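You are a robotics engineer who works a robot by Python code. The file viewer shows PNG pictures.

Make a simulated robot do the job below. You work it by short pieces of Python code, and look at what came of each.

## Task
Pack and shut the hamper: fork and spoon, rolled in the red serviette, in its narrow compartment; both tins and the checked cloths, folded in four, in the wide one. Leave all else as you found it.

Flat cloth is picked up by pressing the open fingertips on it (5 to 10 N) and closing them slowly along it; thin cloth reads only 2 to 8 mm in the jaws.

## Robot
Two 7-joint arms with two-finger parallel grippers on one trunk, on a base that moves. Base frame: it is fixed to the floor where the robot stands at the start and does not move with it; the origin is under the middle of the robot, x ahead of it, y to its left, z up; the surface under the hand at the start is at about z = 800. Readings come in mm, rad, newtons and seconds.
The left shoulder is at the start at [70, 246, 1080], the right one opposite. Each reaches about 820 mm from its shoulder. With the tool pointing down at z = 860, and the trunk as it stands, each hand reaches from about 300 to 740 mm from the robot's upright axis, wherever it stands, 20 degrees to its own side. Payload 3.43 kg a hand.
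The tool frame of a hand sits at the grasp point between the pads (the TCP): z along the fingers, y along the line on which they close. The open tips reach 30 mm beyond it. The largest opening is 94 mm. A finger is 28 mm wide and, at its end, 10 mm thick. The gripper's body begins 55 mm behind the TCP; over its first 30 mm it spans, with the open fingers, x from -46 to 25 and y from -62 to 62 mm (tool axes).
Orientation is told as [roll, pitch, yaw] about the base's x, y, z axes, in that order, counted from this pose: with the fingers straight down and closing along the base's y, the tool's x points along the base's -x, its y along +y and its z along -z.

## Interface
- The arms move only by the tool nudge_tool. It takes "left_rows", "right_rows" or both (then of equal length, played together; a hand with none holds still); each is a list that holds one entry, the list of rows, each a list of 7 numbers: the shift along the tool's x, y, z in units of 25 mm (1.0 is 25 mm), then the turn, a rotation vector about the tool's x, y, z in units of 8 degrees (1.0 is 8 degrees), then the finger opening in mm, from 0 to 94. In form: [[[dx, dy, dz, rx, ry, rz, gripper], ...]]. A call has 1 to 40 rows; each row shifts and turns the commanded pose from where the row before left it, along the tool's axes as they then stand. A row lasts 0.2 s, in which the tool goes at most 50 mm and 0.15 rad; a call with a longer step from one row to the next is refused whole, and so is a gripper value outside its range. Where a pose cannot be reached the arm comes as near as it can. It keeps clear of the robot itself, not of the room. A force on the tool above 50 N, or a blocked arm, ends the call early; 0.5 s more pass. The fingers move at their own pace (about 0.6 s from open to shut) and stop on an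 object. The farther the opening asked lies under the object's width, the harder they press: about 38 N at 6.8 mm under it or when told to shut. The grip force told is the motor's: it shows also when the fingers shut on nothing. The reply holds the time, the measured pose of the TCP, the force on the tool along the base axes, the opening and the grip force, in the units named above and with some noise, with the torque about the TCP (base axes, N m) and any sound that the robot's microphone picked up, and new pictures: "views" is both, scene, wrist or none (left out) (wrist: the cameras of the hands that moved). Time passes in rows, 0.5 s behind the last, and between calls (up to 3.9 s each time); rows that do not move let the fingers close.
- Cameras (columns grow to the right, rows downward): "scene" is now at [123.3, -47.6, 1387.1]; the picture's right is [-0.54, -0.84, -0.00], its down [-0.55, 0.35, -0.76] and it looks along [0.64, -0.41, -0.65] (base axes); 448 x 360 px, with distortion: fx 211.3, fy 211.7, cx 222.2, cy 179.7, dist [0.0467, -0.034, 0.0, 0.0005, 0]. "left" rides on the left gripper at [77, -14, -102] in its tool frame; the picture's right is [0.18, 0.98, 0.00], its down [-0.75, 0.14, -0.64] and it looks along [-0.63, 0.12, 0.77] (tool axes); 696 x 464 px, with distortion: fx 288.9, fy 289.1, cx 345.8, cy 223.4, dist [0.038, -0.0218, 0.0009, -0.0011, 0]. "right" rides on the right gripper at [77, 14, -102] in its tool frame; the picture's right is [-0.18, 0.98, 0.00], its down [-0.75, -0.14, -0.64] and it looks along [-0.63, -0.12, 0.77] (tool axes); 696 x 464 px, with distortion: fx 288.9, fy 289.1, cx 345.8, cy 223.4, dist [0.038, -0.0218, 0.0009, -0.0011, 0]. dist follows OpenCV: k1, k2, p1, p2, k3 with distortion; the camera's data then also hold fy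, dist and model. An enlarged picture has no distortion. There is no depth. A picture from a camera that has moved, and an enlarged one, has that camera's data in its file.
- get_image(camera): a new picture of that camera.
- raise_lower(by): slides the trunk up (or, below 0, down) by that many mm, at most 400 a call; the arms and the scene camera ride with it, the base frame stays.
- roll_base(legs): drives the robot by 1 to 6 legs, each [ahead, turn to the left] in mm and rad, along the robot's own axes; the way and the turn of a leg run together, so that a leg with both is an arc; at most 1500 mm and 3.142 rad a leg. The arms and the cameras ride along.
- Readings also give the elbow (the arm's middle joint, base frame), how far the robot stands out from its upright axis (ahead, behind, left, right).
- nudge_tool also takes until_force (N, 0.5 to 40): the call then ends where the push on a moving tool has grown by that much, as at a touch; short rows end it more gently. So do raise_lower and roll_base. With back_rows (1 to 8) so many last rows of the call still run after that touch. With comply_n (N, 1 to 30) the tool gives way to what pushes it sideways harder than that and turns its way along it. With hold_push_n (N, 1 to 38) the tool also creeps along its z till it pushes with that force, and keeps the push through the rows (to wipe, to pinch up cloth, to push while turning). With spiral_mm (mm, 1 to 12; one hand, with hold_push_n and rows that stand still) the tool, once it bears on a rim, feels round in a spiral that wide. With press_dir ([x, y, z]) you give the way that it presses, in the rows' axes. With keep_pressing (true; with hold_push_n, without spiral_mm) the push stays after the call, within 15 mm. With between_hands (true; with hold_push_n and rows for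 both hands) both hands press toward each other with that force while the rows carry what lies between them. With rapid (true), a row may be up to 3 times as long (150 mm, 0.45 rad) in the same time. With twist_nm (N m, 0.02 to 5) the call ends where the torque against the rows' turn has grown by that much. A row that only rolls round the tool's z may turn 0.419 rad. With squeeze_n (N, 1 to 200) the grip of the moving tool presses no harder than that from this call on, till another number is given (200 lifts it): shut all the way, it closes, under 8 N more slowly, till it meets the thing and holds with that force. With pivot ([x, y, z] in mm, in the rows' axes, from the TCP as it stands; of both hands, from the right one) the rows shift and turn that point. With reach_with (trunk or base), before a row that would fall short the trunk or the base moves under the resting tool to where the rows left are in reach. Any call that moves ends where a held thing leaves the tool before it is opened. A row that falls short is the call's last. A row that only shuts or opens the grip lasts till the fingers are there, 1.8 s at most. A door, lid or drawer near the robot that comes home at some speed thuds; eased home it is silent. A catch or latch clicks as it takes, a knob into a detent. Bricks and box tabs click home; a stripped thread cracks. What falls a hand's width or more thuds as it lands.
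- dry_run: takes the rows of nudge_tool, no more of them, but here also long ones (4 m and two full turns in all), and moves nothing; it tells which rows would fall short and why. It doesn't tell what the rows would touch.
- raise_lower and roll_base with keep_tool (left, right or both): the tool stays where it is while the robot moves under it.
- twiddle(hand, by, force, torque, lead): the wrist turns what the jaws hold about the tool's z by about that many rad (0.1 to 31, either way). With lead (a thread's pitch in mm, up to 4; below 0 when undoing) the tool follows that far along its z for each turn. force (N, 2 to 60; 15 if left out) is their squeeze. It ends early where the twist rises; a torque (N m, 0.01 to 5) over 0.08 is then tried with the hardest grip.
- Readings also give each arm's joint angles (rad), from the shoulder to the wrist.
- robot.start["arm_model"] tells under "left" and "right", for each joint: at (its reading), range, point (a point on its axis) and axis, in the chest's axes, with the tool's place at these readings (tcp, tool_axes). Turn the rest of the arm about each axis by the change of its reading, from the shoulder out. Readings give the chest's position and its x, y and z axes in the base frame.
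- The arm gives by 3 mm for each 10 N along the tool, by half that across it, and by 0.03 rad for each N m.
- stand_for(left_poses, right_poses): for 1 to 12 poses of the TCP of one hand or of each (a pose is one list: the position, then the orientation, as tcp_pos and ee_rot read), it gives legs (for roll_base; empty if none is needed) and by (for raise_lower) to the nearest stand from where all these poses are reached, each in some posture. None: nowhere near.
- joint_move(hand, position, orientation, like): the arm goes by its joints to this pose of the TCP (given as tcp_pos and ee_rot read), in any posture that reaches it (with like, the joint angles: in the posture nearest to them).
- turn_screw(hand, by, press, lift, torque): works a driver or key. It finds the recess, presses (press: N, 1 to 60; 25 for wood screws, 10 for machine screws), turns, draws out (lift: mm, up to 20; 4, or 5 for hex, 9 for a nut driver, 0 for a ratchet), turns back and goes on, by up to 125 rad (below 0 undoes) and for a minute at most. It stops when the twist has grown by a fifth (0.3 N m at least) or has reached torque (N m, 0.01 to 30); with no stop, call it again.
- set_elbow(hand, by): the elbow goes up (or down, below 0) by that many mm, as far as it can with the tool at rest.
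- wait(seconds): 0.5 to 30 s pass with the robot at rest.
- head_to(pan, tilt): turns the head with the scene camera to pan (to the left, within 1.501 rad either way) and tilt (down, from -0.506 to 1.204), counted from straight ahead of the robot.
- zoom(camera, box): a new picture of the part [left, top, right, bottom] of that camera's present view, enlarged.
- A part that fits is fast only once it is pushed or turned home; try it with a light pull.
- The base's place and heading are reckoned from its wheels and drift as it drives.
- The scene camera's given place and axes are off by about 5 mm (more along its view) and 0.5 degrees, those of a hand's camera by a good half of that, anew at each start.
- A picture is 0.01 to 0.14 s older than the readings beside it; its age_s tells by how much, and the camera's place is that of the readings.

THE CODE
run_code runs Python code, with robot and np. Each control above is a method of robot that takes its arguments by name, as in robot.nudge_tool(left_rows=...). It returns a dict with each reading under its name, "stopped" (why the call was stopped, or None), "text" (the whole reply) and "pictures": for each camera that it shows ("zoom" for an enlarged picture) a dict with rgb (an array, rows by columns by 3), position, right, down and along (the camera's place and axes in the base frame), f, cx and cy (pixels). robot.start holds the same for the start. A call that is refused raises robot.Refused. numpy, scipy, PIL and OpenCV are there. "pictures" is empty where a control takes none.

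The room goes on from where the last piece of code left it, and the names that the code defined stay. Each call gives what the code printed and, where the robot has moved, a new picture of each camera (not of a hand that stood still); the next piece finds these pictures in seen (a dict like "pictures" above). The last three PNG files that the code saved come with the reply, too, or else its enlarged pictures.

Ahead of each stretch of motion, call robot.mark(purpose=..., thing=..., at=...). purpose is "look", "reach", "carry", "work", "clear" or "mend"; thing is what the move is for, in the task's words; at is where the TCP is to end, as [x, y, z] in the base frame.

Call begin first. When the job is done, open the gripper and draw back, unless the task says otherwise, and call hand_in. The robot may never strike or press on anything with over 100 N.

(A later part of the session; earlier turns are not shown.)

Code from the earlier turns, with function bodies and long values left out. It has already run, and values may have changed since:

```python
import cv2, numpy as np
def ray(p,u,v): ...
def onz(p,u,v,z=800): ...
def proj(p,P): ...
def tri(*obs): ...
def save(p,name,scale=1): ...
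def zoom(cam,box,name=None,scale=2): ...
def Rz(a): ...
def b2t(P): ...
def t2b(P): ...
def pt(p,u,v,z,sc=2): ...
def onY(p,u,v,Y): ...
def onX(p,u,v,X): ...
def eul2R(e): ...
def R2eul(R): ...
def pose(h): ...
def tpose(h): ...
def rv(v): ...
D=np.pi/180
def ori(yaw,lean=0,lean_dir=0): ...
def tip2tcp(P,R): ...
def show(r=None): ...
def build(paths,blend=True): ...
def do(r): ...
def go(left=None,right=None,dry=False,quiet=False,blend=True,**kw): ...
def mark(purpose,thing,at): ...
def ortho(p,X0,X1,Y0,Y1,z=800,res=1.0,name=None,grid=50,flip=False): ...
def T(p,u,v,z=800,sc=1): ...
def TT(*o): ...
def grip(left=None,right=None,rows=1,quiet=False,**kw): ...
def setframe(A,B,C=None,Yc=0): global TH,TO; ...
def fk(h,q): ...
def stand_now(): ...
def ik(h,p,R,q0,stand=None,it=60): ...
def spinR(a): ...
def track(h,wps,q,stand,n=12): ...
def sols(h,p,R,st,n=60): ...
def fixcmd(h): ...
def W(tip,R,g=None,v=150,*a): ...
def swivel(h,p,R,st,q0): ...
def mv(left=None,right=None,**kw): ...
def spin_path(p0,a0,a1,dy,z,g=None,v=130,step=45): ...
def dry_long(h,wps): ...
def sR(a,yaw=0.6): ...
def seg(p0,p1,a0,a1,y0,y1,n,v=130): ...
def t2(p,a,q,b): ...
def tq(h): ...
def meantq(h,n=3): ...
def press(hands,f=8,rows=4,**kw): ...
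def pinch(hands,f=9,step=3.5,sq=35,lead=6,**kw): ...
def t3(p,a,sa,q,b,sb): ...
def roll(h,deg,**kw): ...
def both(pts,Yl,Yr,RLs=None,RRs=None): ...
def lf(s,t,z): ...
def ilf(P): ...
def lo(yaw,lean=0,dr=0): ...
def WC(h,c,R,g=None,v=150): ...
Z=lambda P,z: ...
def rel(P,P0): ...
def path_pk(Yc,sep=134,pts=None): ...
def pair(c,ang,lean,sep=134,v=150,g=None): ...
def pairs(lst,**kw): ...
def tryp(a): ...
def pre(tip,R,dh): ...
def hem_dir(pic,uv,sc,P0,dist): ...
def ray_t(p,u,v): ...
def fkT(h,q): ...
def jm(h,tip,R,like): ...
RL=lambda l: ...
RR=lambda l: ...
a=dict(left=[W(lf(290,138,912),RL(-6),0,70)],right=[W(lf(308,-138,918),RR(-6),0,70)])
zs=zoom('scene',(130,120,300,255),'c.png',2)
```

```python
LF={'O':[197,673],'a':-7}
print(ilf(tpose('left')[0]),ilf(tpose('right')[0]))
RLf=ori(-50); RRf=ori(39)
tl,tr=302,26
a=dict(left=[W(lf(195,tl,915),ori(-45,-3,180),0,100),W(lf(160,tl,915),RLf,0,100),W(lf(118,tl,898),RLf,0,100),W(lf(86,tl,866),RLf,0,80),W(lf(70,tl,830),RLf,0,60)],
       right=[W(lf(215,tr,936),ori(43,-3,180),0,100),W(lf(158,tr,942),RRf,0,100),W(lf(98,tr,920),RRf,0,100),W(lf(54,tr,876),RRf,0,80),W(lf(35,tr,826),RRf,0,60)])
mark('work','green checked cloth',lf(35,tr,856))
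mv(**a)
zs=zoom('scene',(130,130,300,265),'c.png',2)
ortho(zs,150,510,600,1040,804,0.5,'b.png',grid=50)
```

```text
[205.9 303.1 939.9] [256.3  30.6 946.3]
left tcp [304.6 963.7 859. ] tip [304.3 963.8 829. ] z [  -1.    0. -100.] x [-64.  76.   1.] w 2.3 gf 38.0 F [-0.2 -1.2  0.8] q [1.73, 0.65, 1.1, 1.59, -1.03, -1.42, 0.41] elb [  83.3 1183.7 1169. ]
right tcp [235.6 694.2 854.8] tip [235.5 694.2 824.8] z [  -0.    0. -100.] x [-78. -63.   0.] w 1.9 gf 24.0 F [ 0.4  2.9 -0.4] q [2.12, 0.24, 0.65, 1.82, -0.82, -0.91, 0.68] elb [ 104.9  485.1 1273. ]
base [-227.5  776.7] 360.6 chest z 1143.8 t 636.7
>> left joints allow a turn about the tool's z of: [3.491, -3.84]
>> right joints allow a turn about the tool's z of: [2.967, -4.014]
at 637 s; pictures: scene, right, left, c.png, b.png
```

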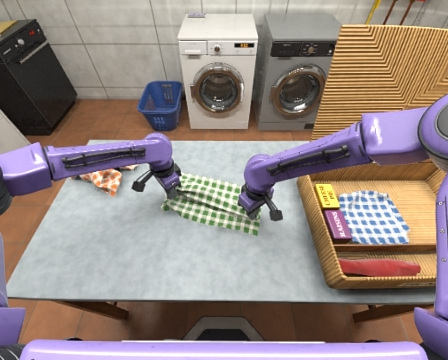

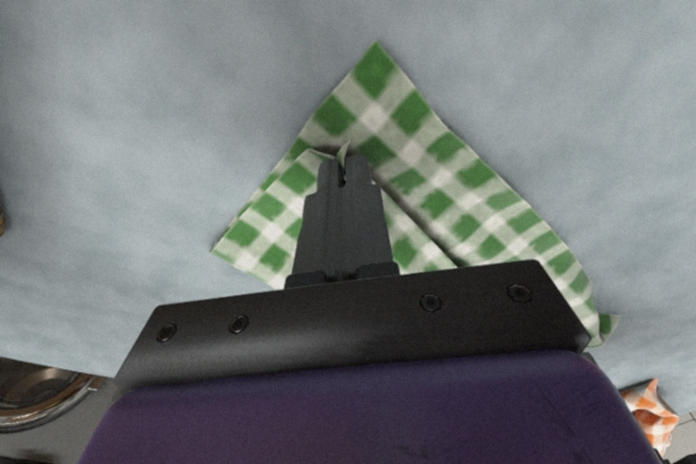

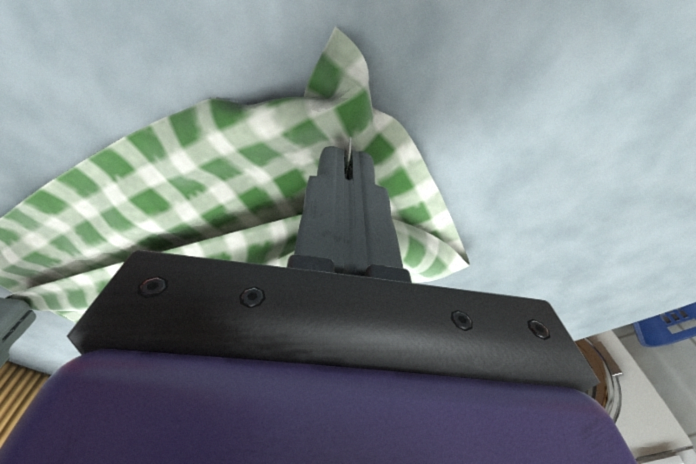

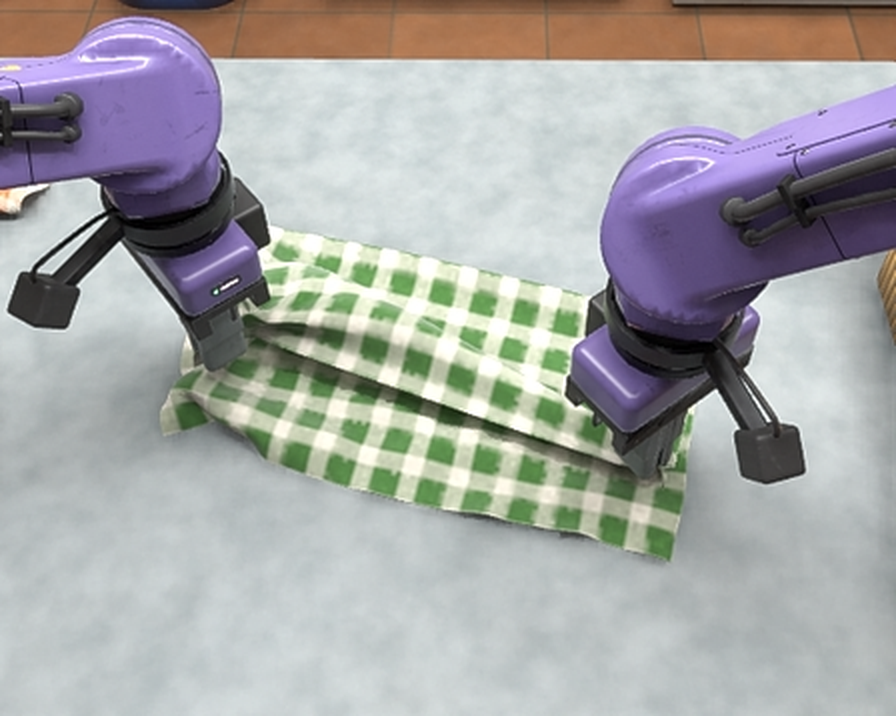

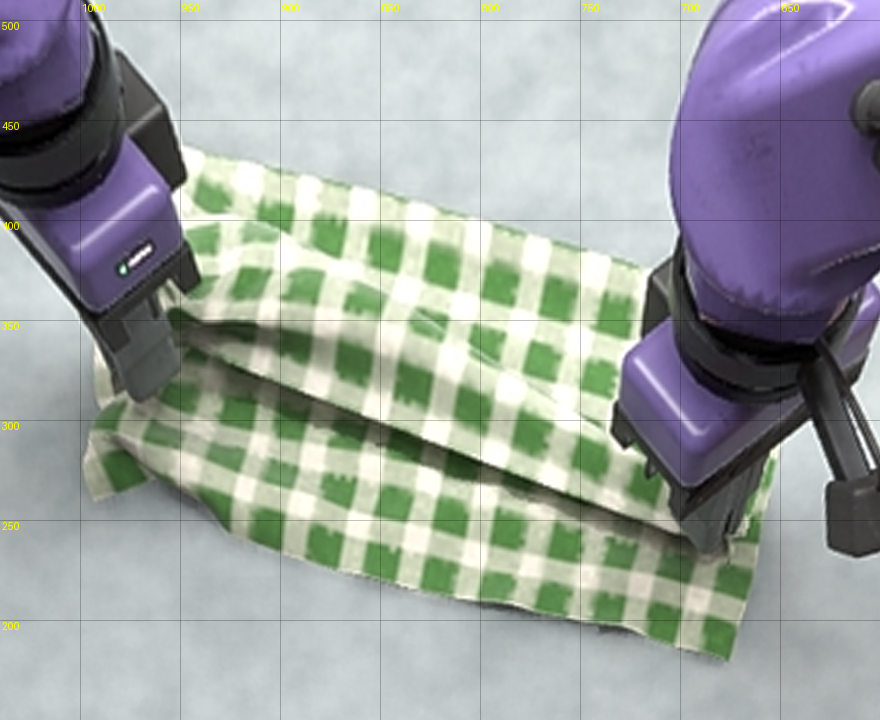

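```python
pr=seen['right']; pl=seen['left']
for uv in [(377,40),(213,251),(618,316),(545,225)]: P=T(pr,*uv,z=803); print('R',uv,P,ilf(P))
for uv in [(337,27),(468,264),(210,98),(405,128)]: P=T(pl,*uv,z=803); print('L',uv,P,ilf(P))
zr=zoom('right',(190,20,520,300),'a.png',1.5)
zl=zoom('left',(200,10,500,290),'b.png',1.5)
```

```text
R (377, 40) [178.2 679.  803. ] [-19.4   3.7 803. ]
R (213, 251) [349.9 642.9 803. ] [155.4 -11.2 803. ]
R (618, 316) [258.2 993.4 803. ] [ 21.7 325.5 803. ]
R (545, 225) [215.8 839.4 803. ] [ -1.6 167.4 803. ]
L (337, 27) [ 253.4 1000.7  803. ] [ 16.  332.1 803. ]
L (468, 264) [438.5 979.9 803. ] [202.3 334.  803. ]
L (210, 98) [235.  929.5 803. ] [  6.4 259.3 803. ]
L (405, 128) [312.5 999.9 803. ] [ 74.8 338.6 803. ]
at 637 s; pictures: a.png, b.png
```

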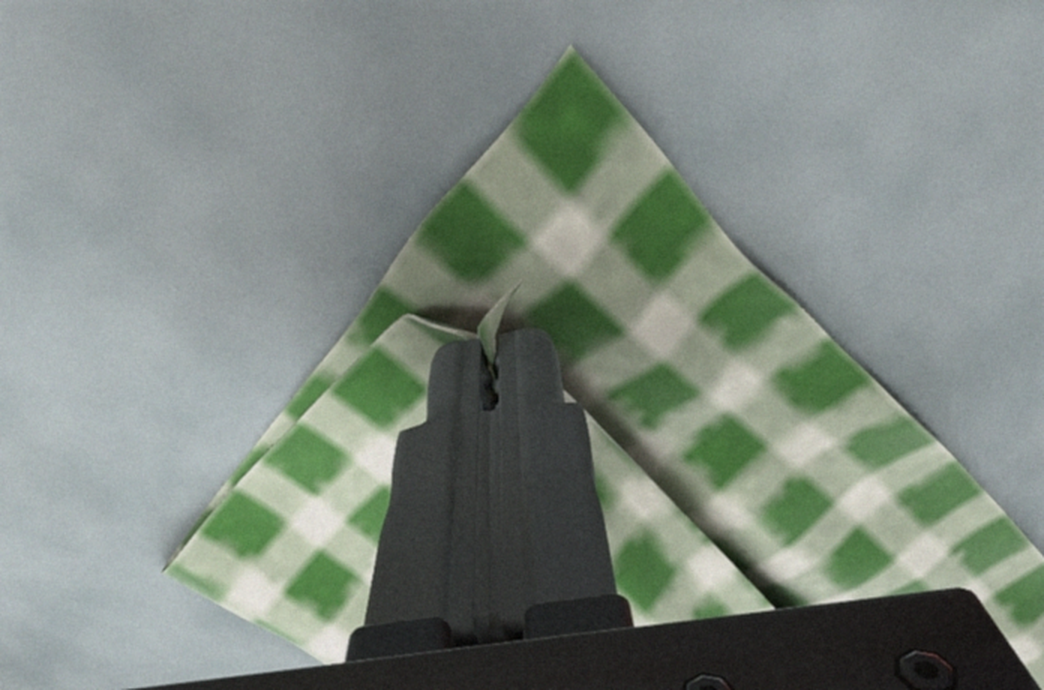

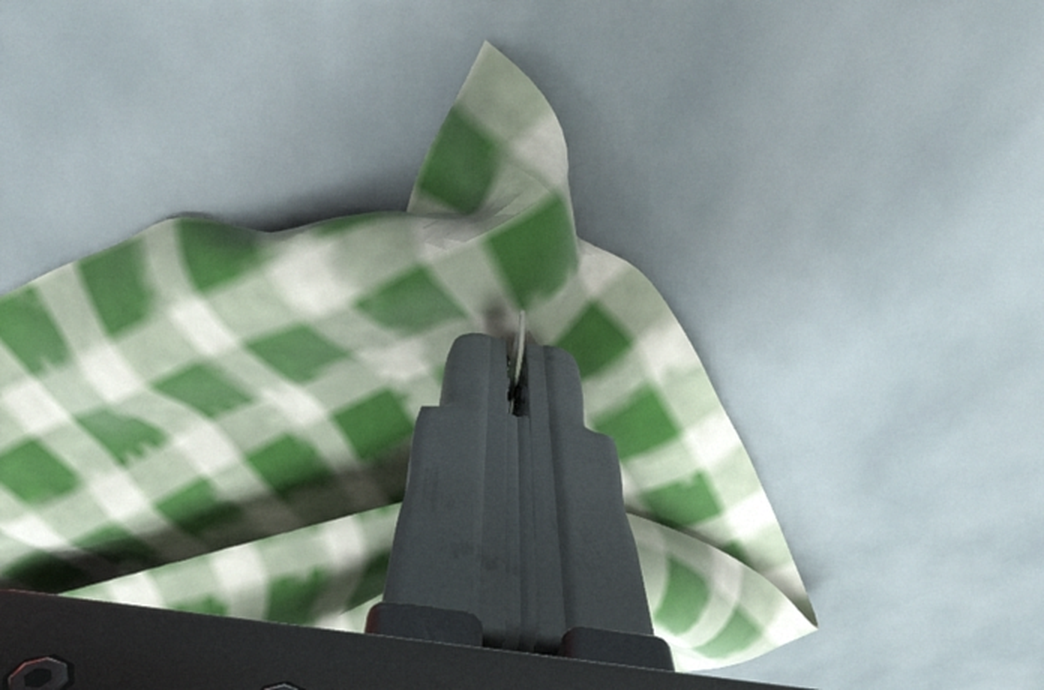

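```python
mark('work','green checked cloth',lf(14,tr,845))
mv(left=[W(lf(47,tl,816),ori(-56),0,50)],right=[W(lf(14,tr,814),ori(34),0,50)],quiet=True)
zs=zoom('scene',(130,130,300,265),'c.png',2)
ortho(zs,150,510,600,1040,804,0.5,'b.png',grid=50)
```

```text
at 638 s; pictures: scene, right, left, c.png, b.png
```

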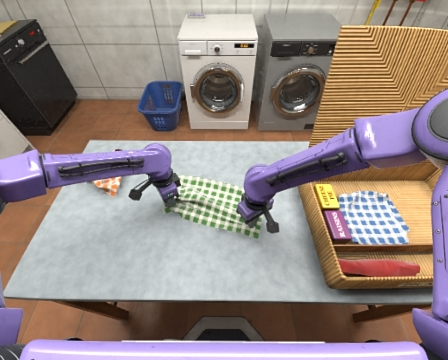

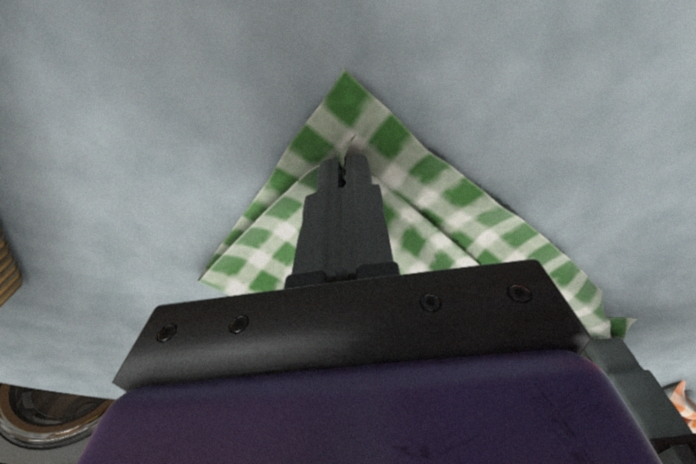

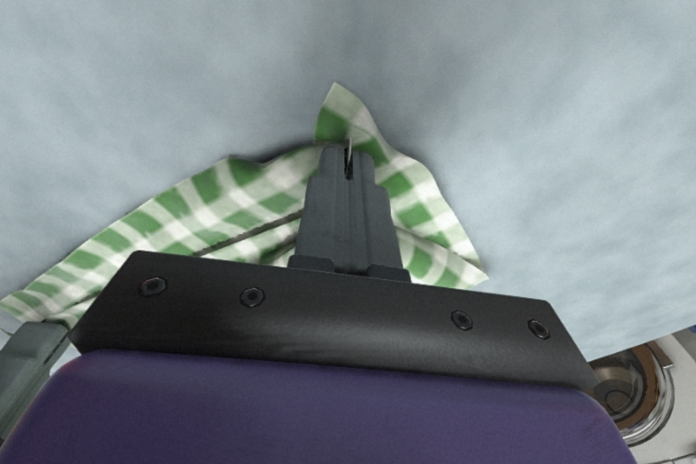

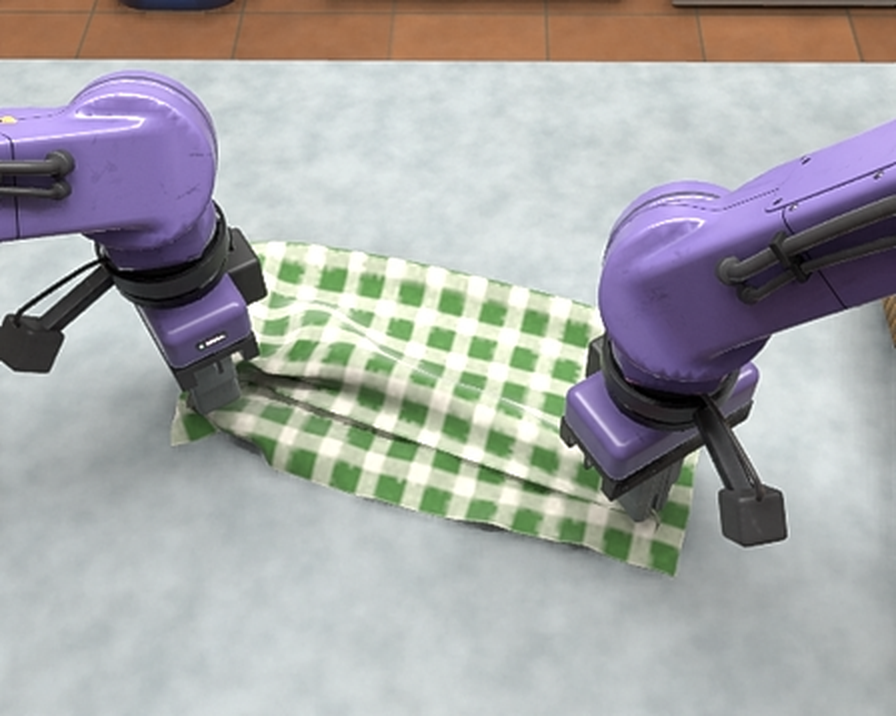

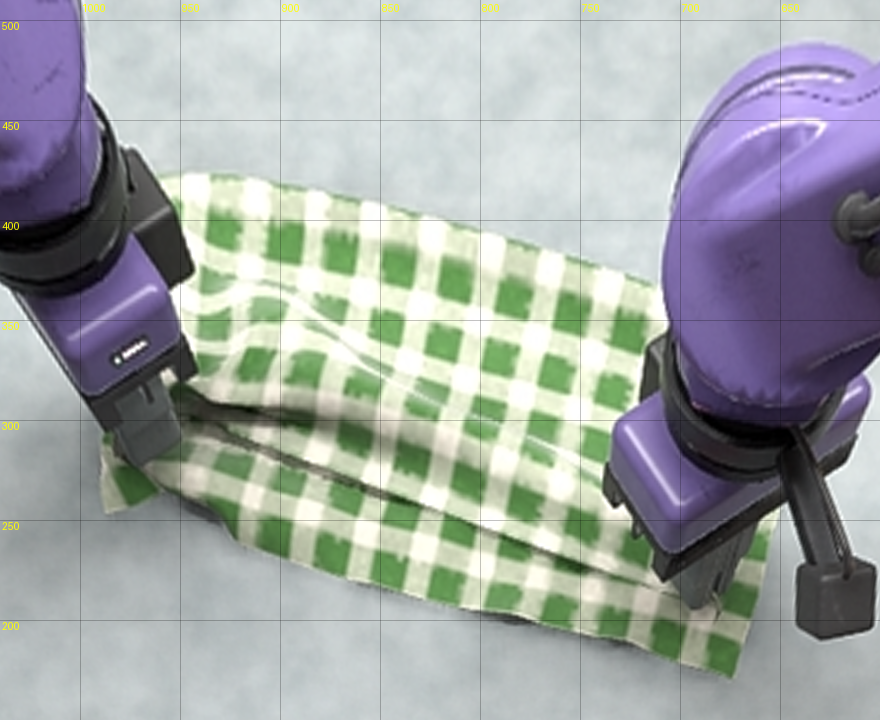

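```python
mark('clear','green checked cloth',(250,720,950))
grip(right=24,quiet=True)
mv(right=[W(lf(2,16,835),ori(34),26,80),W((235,705,920),ori(55),26,150)])
zs=zoom('scene',(130,130,300,265),'c.png',2)
ortho(zs,150,510,600,1040,804,0.5,'b.png',grid=50)
```

```text
left tcp [281.3 966.6 845.3] tip [281.  966.9 815.3] z [  -1.    1. -100.] x [-56.  83.   1.] w 2.3 gf 37.7 F [0.  0.1 1. ] q [1.72, 0.69, 1.07, 1.69, -1.1, -1.39, 0.35] elb [  76.8 1195.  1167. ]
right tcp [235.6 704.  948.6] tip [235.6 704.1 918.6] z [   0.    0. -100.] x [-58. -82.  -0.] w 27.0 gf 0.1 F [-0.2  1.4 -1.3] q [2.26, 0.35, 0.8, 1.86, -0.67, -1.17, 0.45] elb [  78.5  457.  1305. ]
base [-227.5  776.7] 360.6 chest z 1144.1 t 640.7
>> right joints allow a turn about the tool's z of: [3.142, -4.363]
at 641 s; pictures: scene, right, c.png, b.png
```

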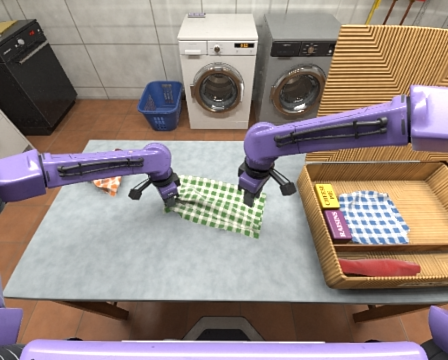

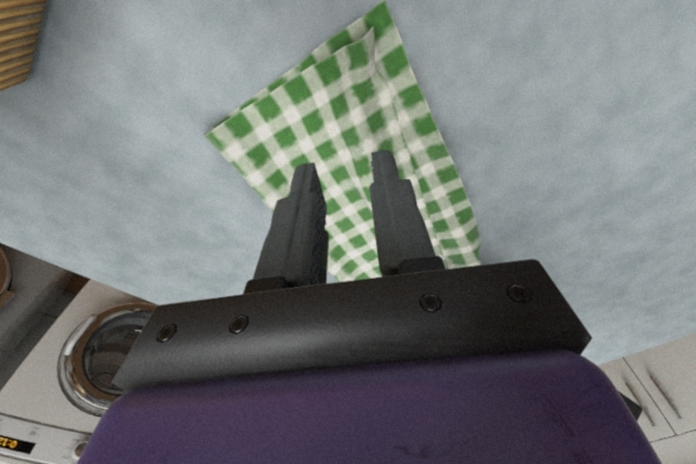

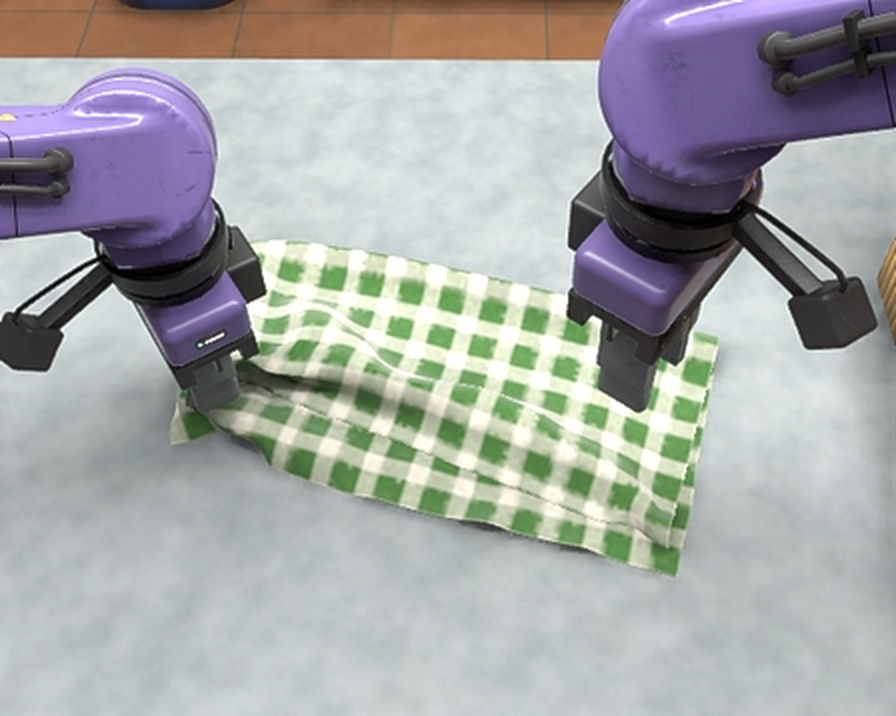

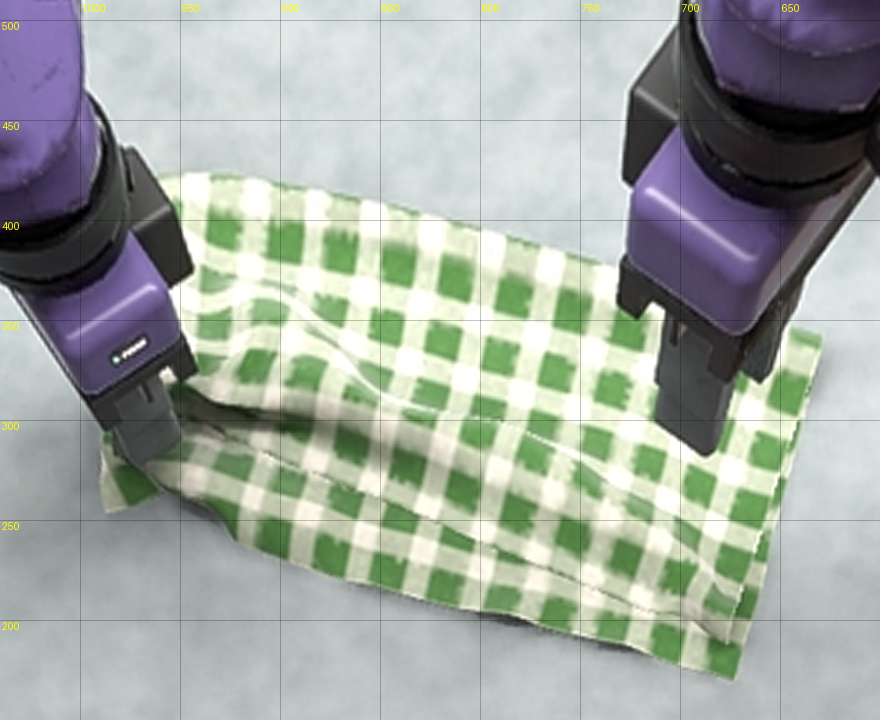

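```python
Rp=ori(90,35,90); Rl=ori(-56,22,-30)
pL=tpose('left'); tipL=pL[0]+30*pL[1][:,2]
a=dict(left=[W(Z(tipL,818),Rl,0,100),W(Z(tipL,818),Rl,0,100),W(Z(tipL,818),Rl,0,100)],right=[W((350,850,900),ori(80,22,90),10,180),W((390,950,840),Rp,10,150),W((390,958,815),Rp,10,70)])
print(tryp(a))
```

```text
dry 12 rows: ['right hand would fall short: row 11, 12 (row 11: joint 2 at its end (1 is at the shoulder); short by 12.0 mm and 0.0 rad; the last pose is in reach with the trunk moved by -50.0 mm; with reach_with the robot looks for a place from which the rows are in reach)']
at 641 s; pictures: scene
```

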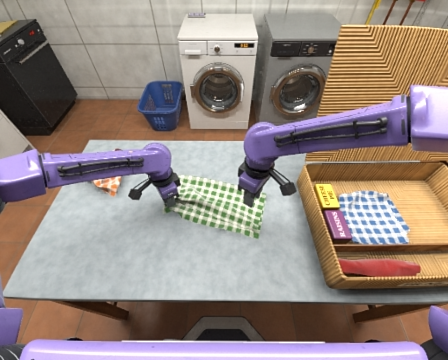

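```python
for yaw,ln,dr in [(80,40,75),(70,42,65),(90,45,80)]:
    Rp=ori(yaw,ln,dr)
    a=dict(left=[W(Z(tipL,818),Rl,0,100),W(Z(tipL,818),Rl,0,100),W(Z(tipL,818),Rl,0,100)],right=[W((350,850,900),ori(70,25,dr),10,180),W((388,950,840),Rp,10,150),W((388,958,808),Rp,10,70)])
    print(yaw,ln,dr,tryp(a))
```

```text
80 40 75 dry 13 rows: ['every row is in reach']

70 42 65 dry 13 rows: ['every row is in reach']

90 45 80 dry 13 rows: ['every row is in reach']
at 641 s; pictures: scene
```

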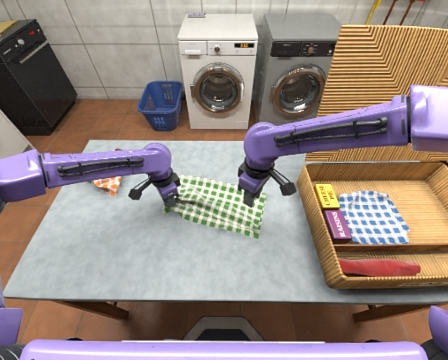

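```python
Rp=ori(80,40,75)
a=dict(left=[W(Z(tipL,818),Rl,0,100),W(Z(tipL,818),Rl,0,100),W(Z(tipL,818),Rl,0,100)],right=[W((350,850,900),ori(70,25,75),6,180),W((388,950,845),Rp,0,150),W((388,962,822),Rp,0,70)])
mark('reach','green checked cloth',tip2tcp((388,962,822),Rp))
mv(**a)
zs=zoom('scene',(140,150,240,230),'c.png',2)
```

```text
left tcp [272.5 971.6 845.2] tip [281.9 966.2 817.2] z [ 31. -18. -93.] x [-51.  80. -32.] w 2.3 gf 37.9 F [0.3 0.4 1.8] q [1.67, 0.96, 1.09, 1.99, -1.64, -1.02, 0.42] elb [  24.2 1251.9 1151. ]
right tcp [384.3 941.7 843.6] tip [389.3 960.2 820.6] z [ 17.  62. -77.] x [-12. -76. -64.] w 0.0 gf 29.4 F [0.  3.9 0.2] q [1.42, -0.11, 1.24, 0.76, -0.79, -0.75, -0.59] elb [ 127.2  596.5 1093. ]
base [-227.5  776.7] 360.6 chest z 1145.1 t 643.6
>> left joints allow a turn about the tool's z of: [3.316, -2.443]
>> right joints allow a turn about the tool's z of: [4.189, -2.443]
at 644 s; pictures: scene, right, left, c.png
```

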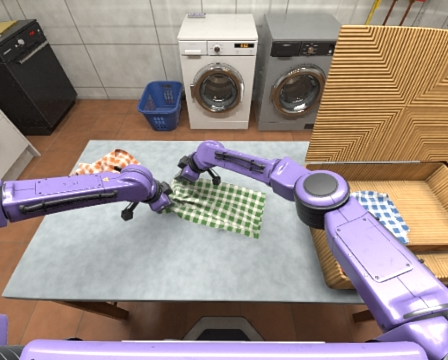

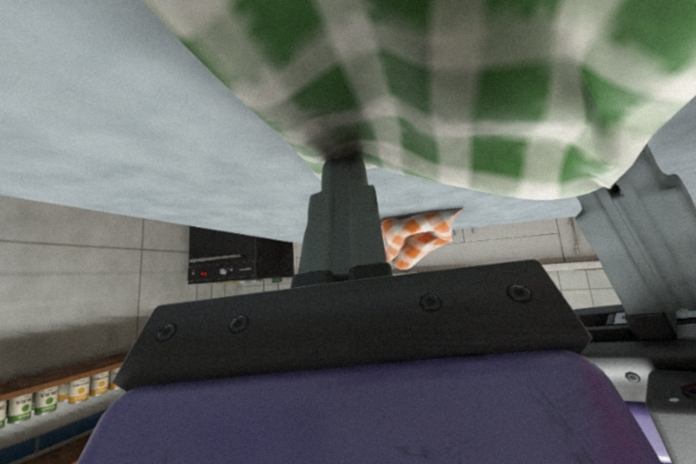

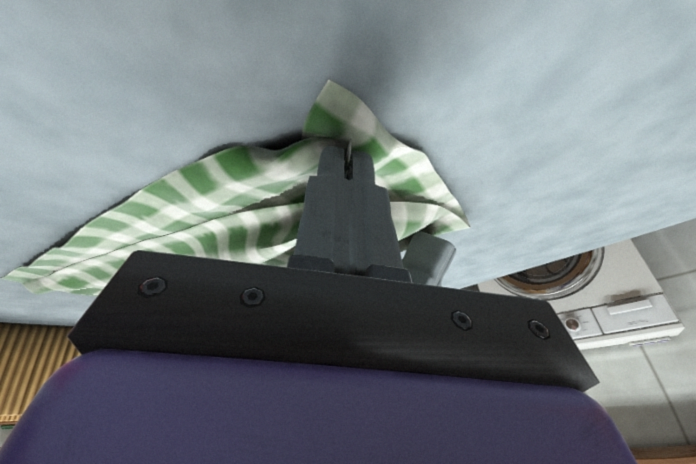

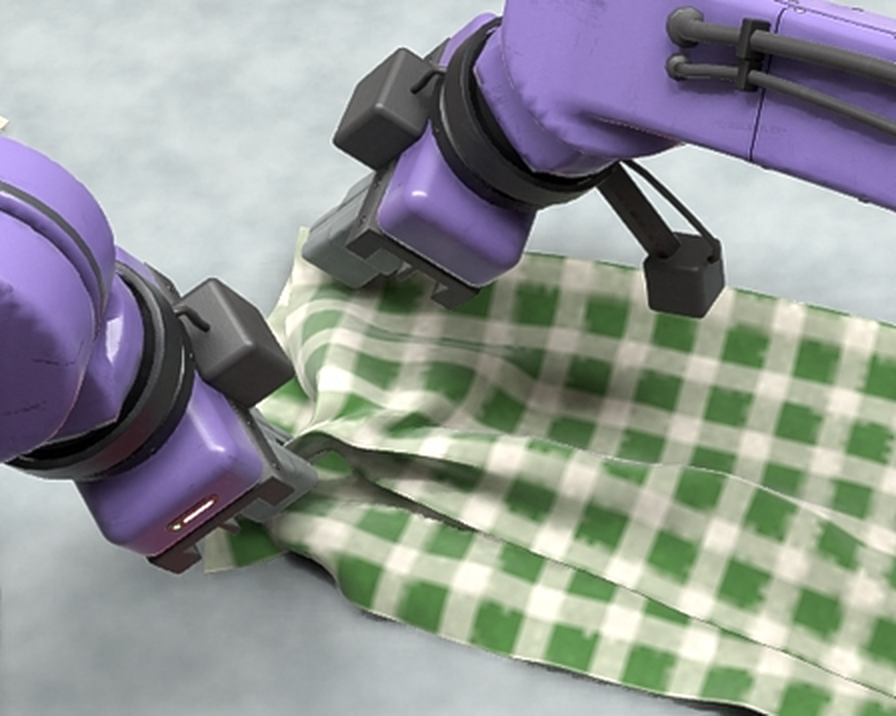

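```python
pd=[float(x) for x in tpose('right')[1].T@np.array([0,0,-1.])]
mark('work','green checked cloth',tip2tcp((388,962,812),Rp))
press(['right'],f=12,rows=8,keep_pressing=True,press_dir=pd); show()
mark('work','green checked cloth',tip2tcp((245,972,822),Rl))
mv(left=[W((245,972,822),Rl,0,25)],until_force=4)
zs=zoom('scene',(140,150,240,230),'c.png',2)
```

```text
left tcp [271.2 971.2 845.8] tip [280.7 965.8 817.8] z [ 32. -18. -93.] x [-50.  80. -32.] w 2.3 gf 38.1 F [0.3 0.6 1.6] q [1.67, 0.96, 1.09, 1.98, -1.64, -1.02, 0.42] elb [  24.2 1251.9 1151. ]
right tcp [384.3 941.7 833.4] tip [389.4 960.4 810.6] z [ 17.  63. -76.] x [-12. -75. -65.] w 0.0 gf 29.3 F [-0.9  3.3 12.5] q [1.39, -0.12, 1.24, 0.71, -0.78, -0.74, -0.64] elb [ 124.6  601.9 1084. ]
base [-227.5  776.7] 360.6 chest z 1145.1 t 645.4
>> left_mean force: [-0.39, -0.33, 1.54]
>> right_mean force: [-1.13, -3.36, 7.55]
>> right_still pressing with: 12
>> right joints allow a turn about the tool's z of: [4.189, -2.443]
STOPPED: stopped in row 6 (left hand): the force on the tool changed by as much as was asked; the commanded pose now lies on the row's line, as far along as the tool got
left tcp [260.1 973.2 846.4] tip [269.6 967.9 818.4] z [ 32. -18. -93.] x [-51.  80. -32.] w 2.3 gf 37.8 F [1.9 1.1 0.3] q [1.69, 0.99, 1.07, 2.03, -1.66, -1.02, 0.45] elb [  17.5 1256.5 1152. ]
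right tcp [383.5 942.2 833.4] tip [388.5 961.  810.5] z [ 17.  63. -76.] x [-12. -75. -65.] w 0.0 gf 29.3 F [-2.3  3.9 12.2] q [1.39, -0.12, 1.25, 0.71, -0.78, -0.75, -0.64] elb [ 124.6  601.9 1084. ]
base [-227.5  776.7] 360.7 chest z 1145.1 t 647.0
>> right_still pressing with: 12
>> left joints allow a turn about the tool's z of: [3.316, -2.443]
>> stopped in row 6 (left hand): the force on the tool changed by as much as was asked; the commanded pose now lies on the row's line, as far along as the tool got
at 647 s; pictures: scene, right, left, c.png
```

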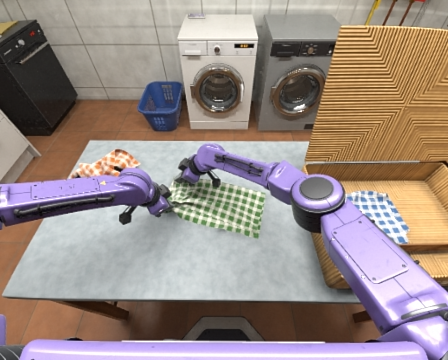

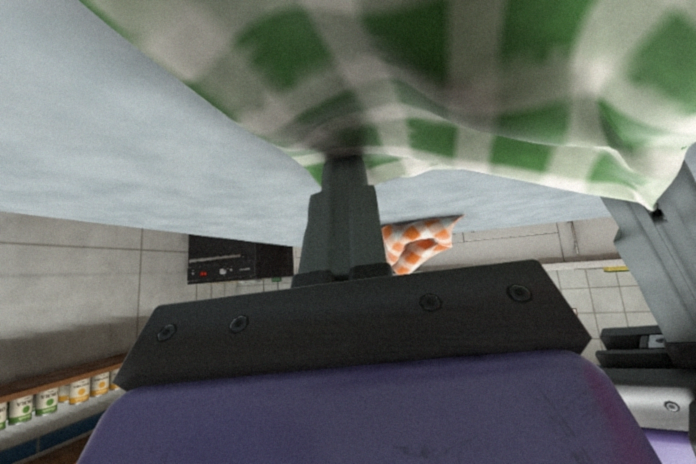

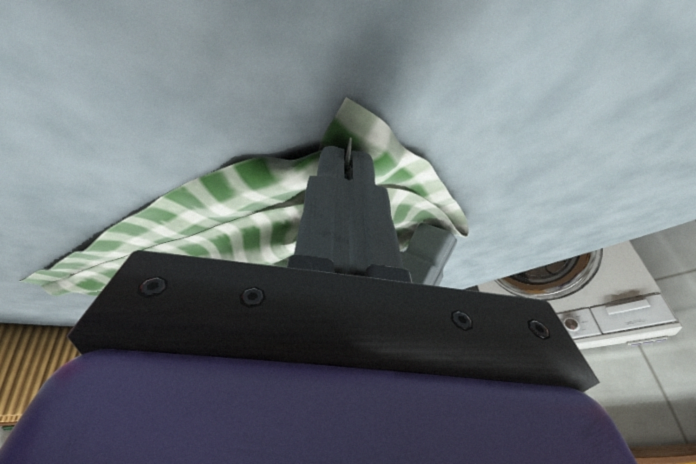

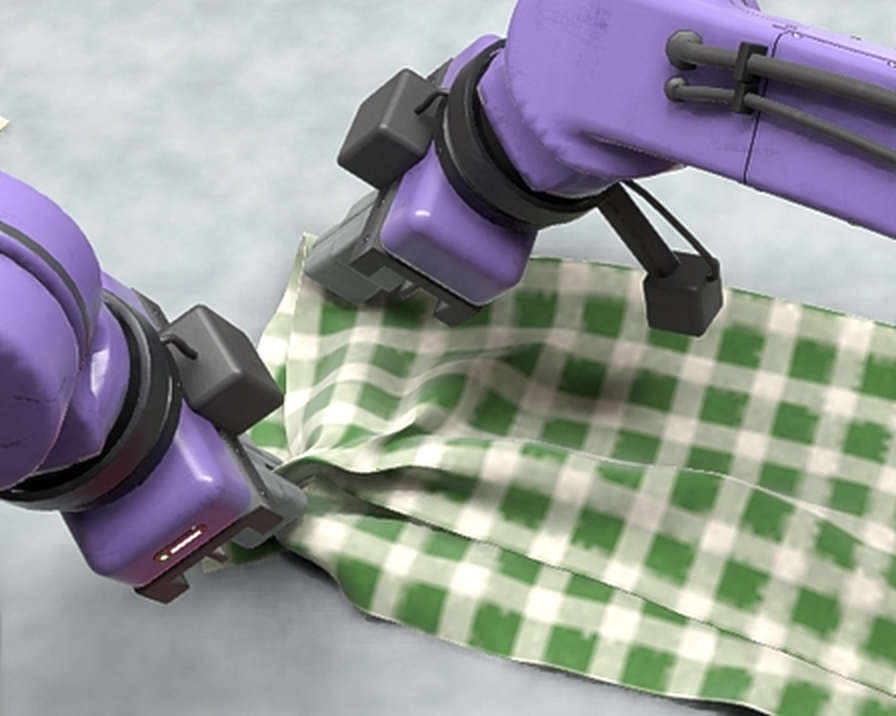

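```python
mark('clear','green checked cloth',(250,1000,950))
grip(left=24,quiet=True)
mv(left=[W((255,978,840),Rl,26,80),W((265,985,915),ori(-60,8,-30),26,150)])
zs=zoom('scene',(140,150,240,230),'c.png',2)
zl=zoom('left',(200,10,500,290),'b.png',1.5)
```

```text
left tcp [260.6 986.1 944.5] tip [264.2 984.  914.8] z [ 12.  -7. -99.] x [-49.  86. -12.] w 23.9 gf 0.0 F [-0.1  0.7  0.1] q [1.92, 0.94, 1.13, 1.96, -1.07, -1.46, 0.33] elb [  22.3 1246.6 1200. ]
right tcp [383.4 942.2 833.4] tip [388.5 961.  810.6] z [ 17.  63. -76.] x [-12. -75. -65.] w 0.0 gf 29.0 F [-0.6  3.4 12.2] q [1.39, -0.12, 1.24, 0.72, -0.79, -0.74, -0.63] elb [ 124.6  601.9 1085. ]
base [-227.5  776.7] 360.6 chest z 1145.5 t 650.5
>> right_still pressing with: 12
>> left joints allow a turn about the tool's z of: [3.491, -4.189]
at 651 s; pictures: scene, left, c.png, b.png
```

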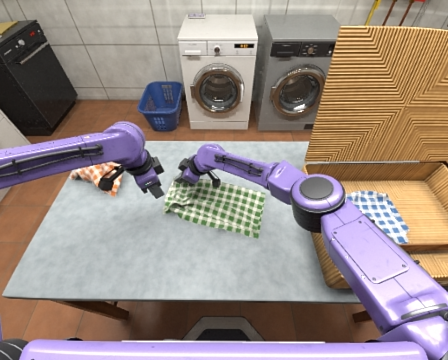

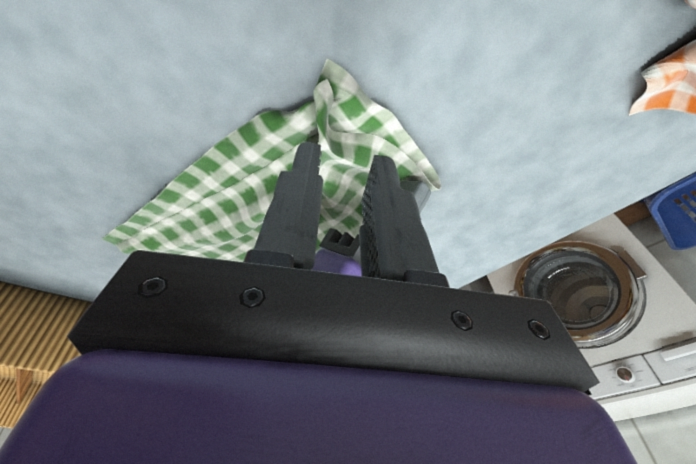

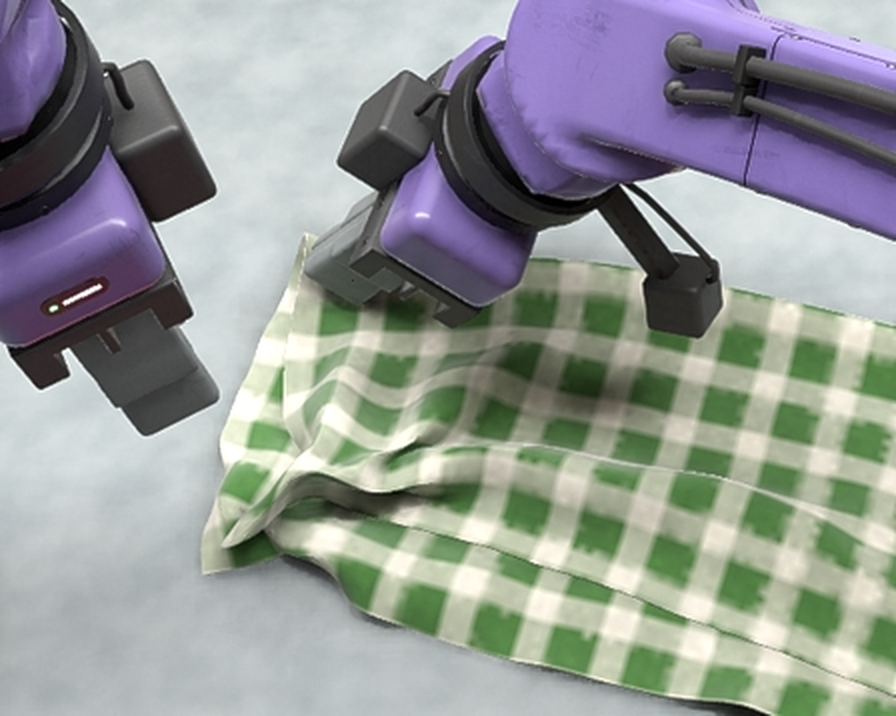

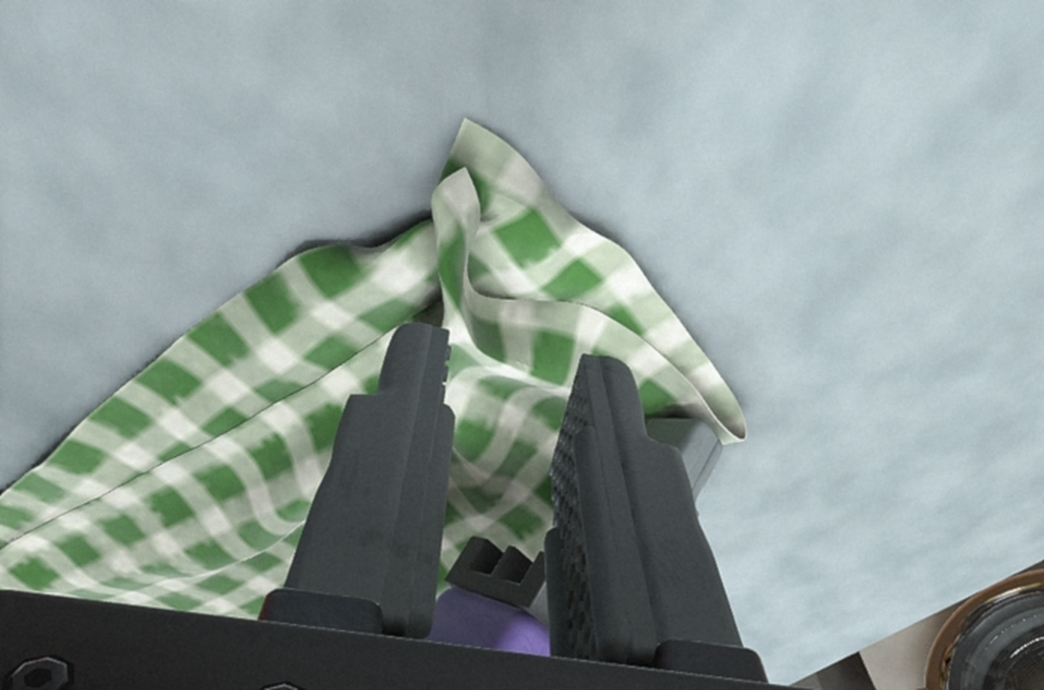

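```python
zs=zoom('scene',(160,165,275,250),'c.png',2)
ortho(zs,150,460,610,1020,804,0.4,'b.png',grid=25)
```

```text
at 651 s; pictures: c.png, b.png
```

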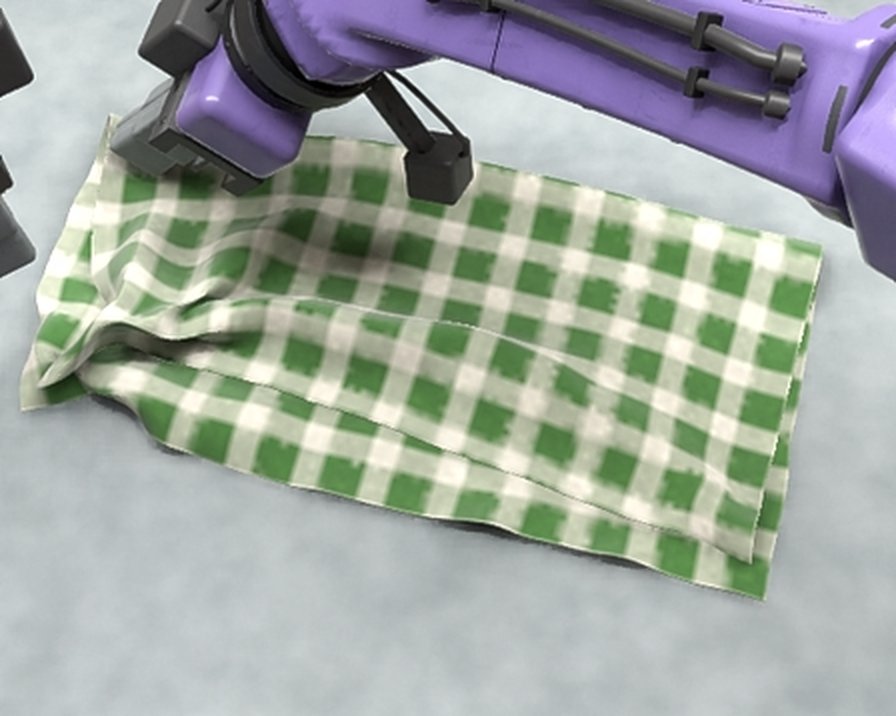

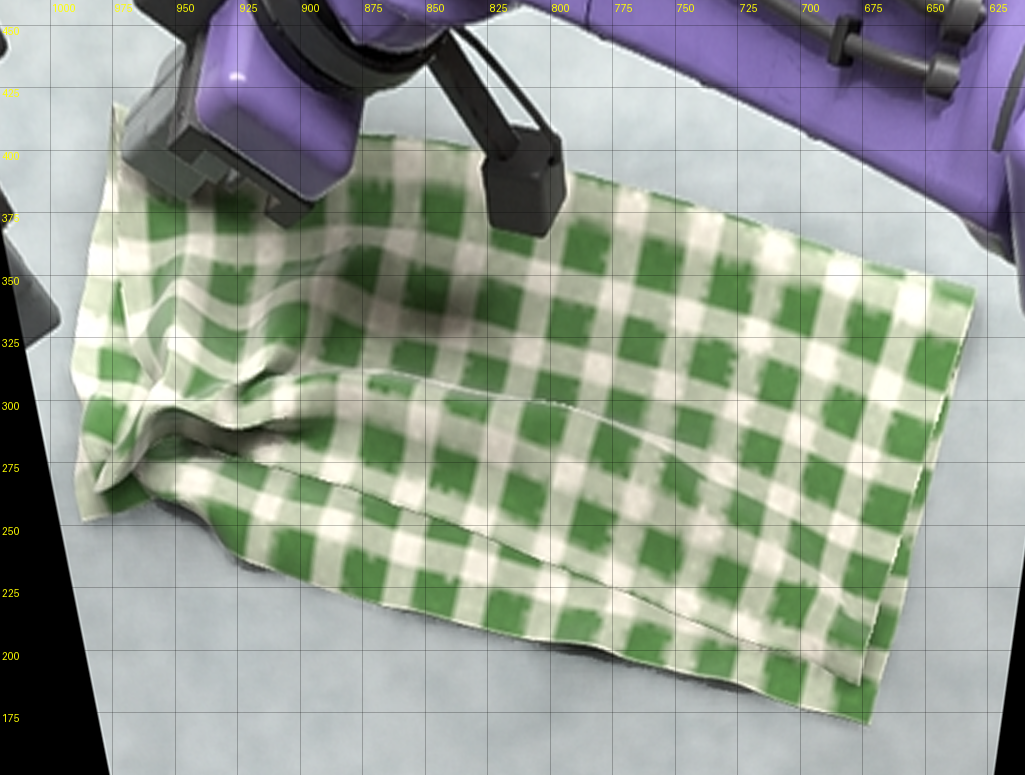

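```python
fixcmd('right')
ang=-9.5; u=np.array([np.cos(ang*D),np.sin(ang*D),0]); PN=np.array([240,836,0.]); PF=PN+134*u
a=dict(right=[W((385,950,840),Rp,10,120),W((335,850,890),ori(50,15,75),40,200),W((245,800,890),ori(10),56,200),W(Z(PN,860),ori(ang),56,150),W(Z(PN,835),ori(ang),56,100)],
       left=[W((264,990,918),ori(-64,6,-30),26,120),W((280,1020,925),ori(-95),40,200),W((350,980,915),ori(-140),56,200),W(Z(PF+np.array([12,35,0]),870),ori(ang-175),56,150),W(Z(PF,835),ori(ang-180),56,100)])
mark('reach','green checked cloth',Z(PN,865))
mv(**a)
zr=zoom('right',(170,20,530,300),'a.png',1.5)
zl=zoom('left',(170,20,530,300),'b.png',1.5)
```

```text
left tcp [371.9 813.9 863.9] tip [372.  814.  833.9] z [   1.    0. -100.] x [ 99. -17.   0.] w 54.3 gf 0.0 F [-0.6  0.7  0.4] q [1.69, 0.05, 1.02, 0.98, -0.74, -1.42, -2.1] elb [ 130.3 1020.  1164. ]
right tcp [241.2 833.5 861.6] tip [241.1 833.2 831.6] z [  -0.   -1. -100.] x [-99.  16.   0.] w 54.7 gf 0.1 F [ 0.   0.9 -0.2] q [2.12, -0.24, 0.64, 1.46, -0.37, -0.94, 1.44] elb [  96.   624.8 1269. ]
base [-227.5  776.7] 360.6 chest z 1145.3 t 656.8
>> left joints allow a turn about the tool's z of: [0.873, -4.363]
>> right joints allow a turn about the tool's z of: [0.524, -1.396]
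at 657 s; pictures: scene, right, left, a.png, b.png
```

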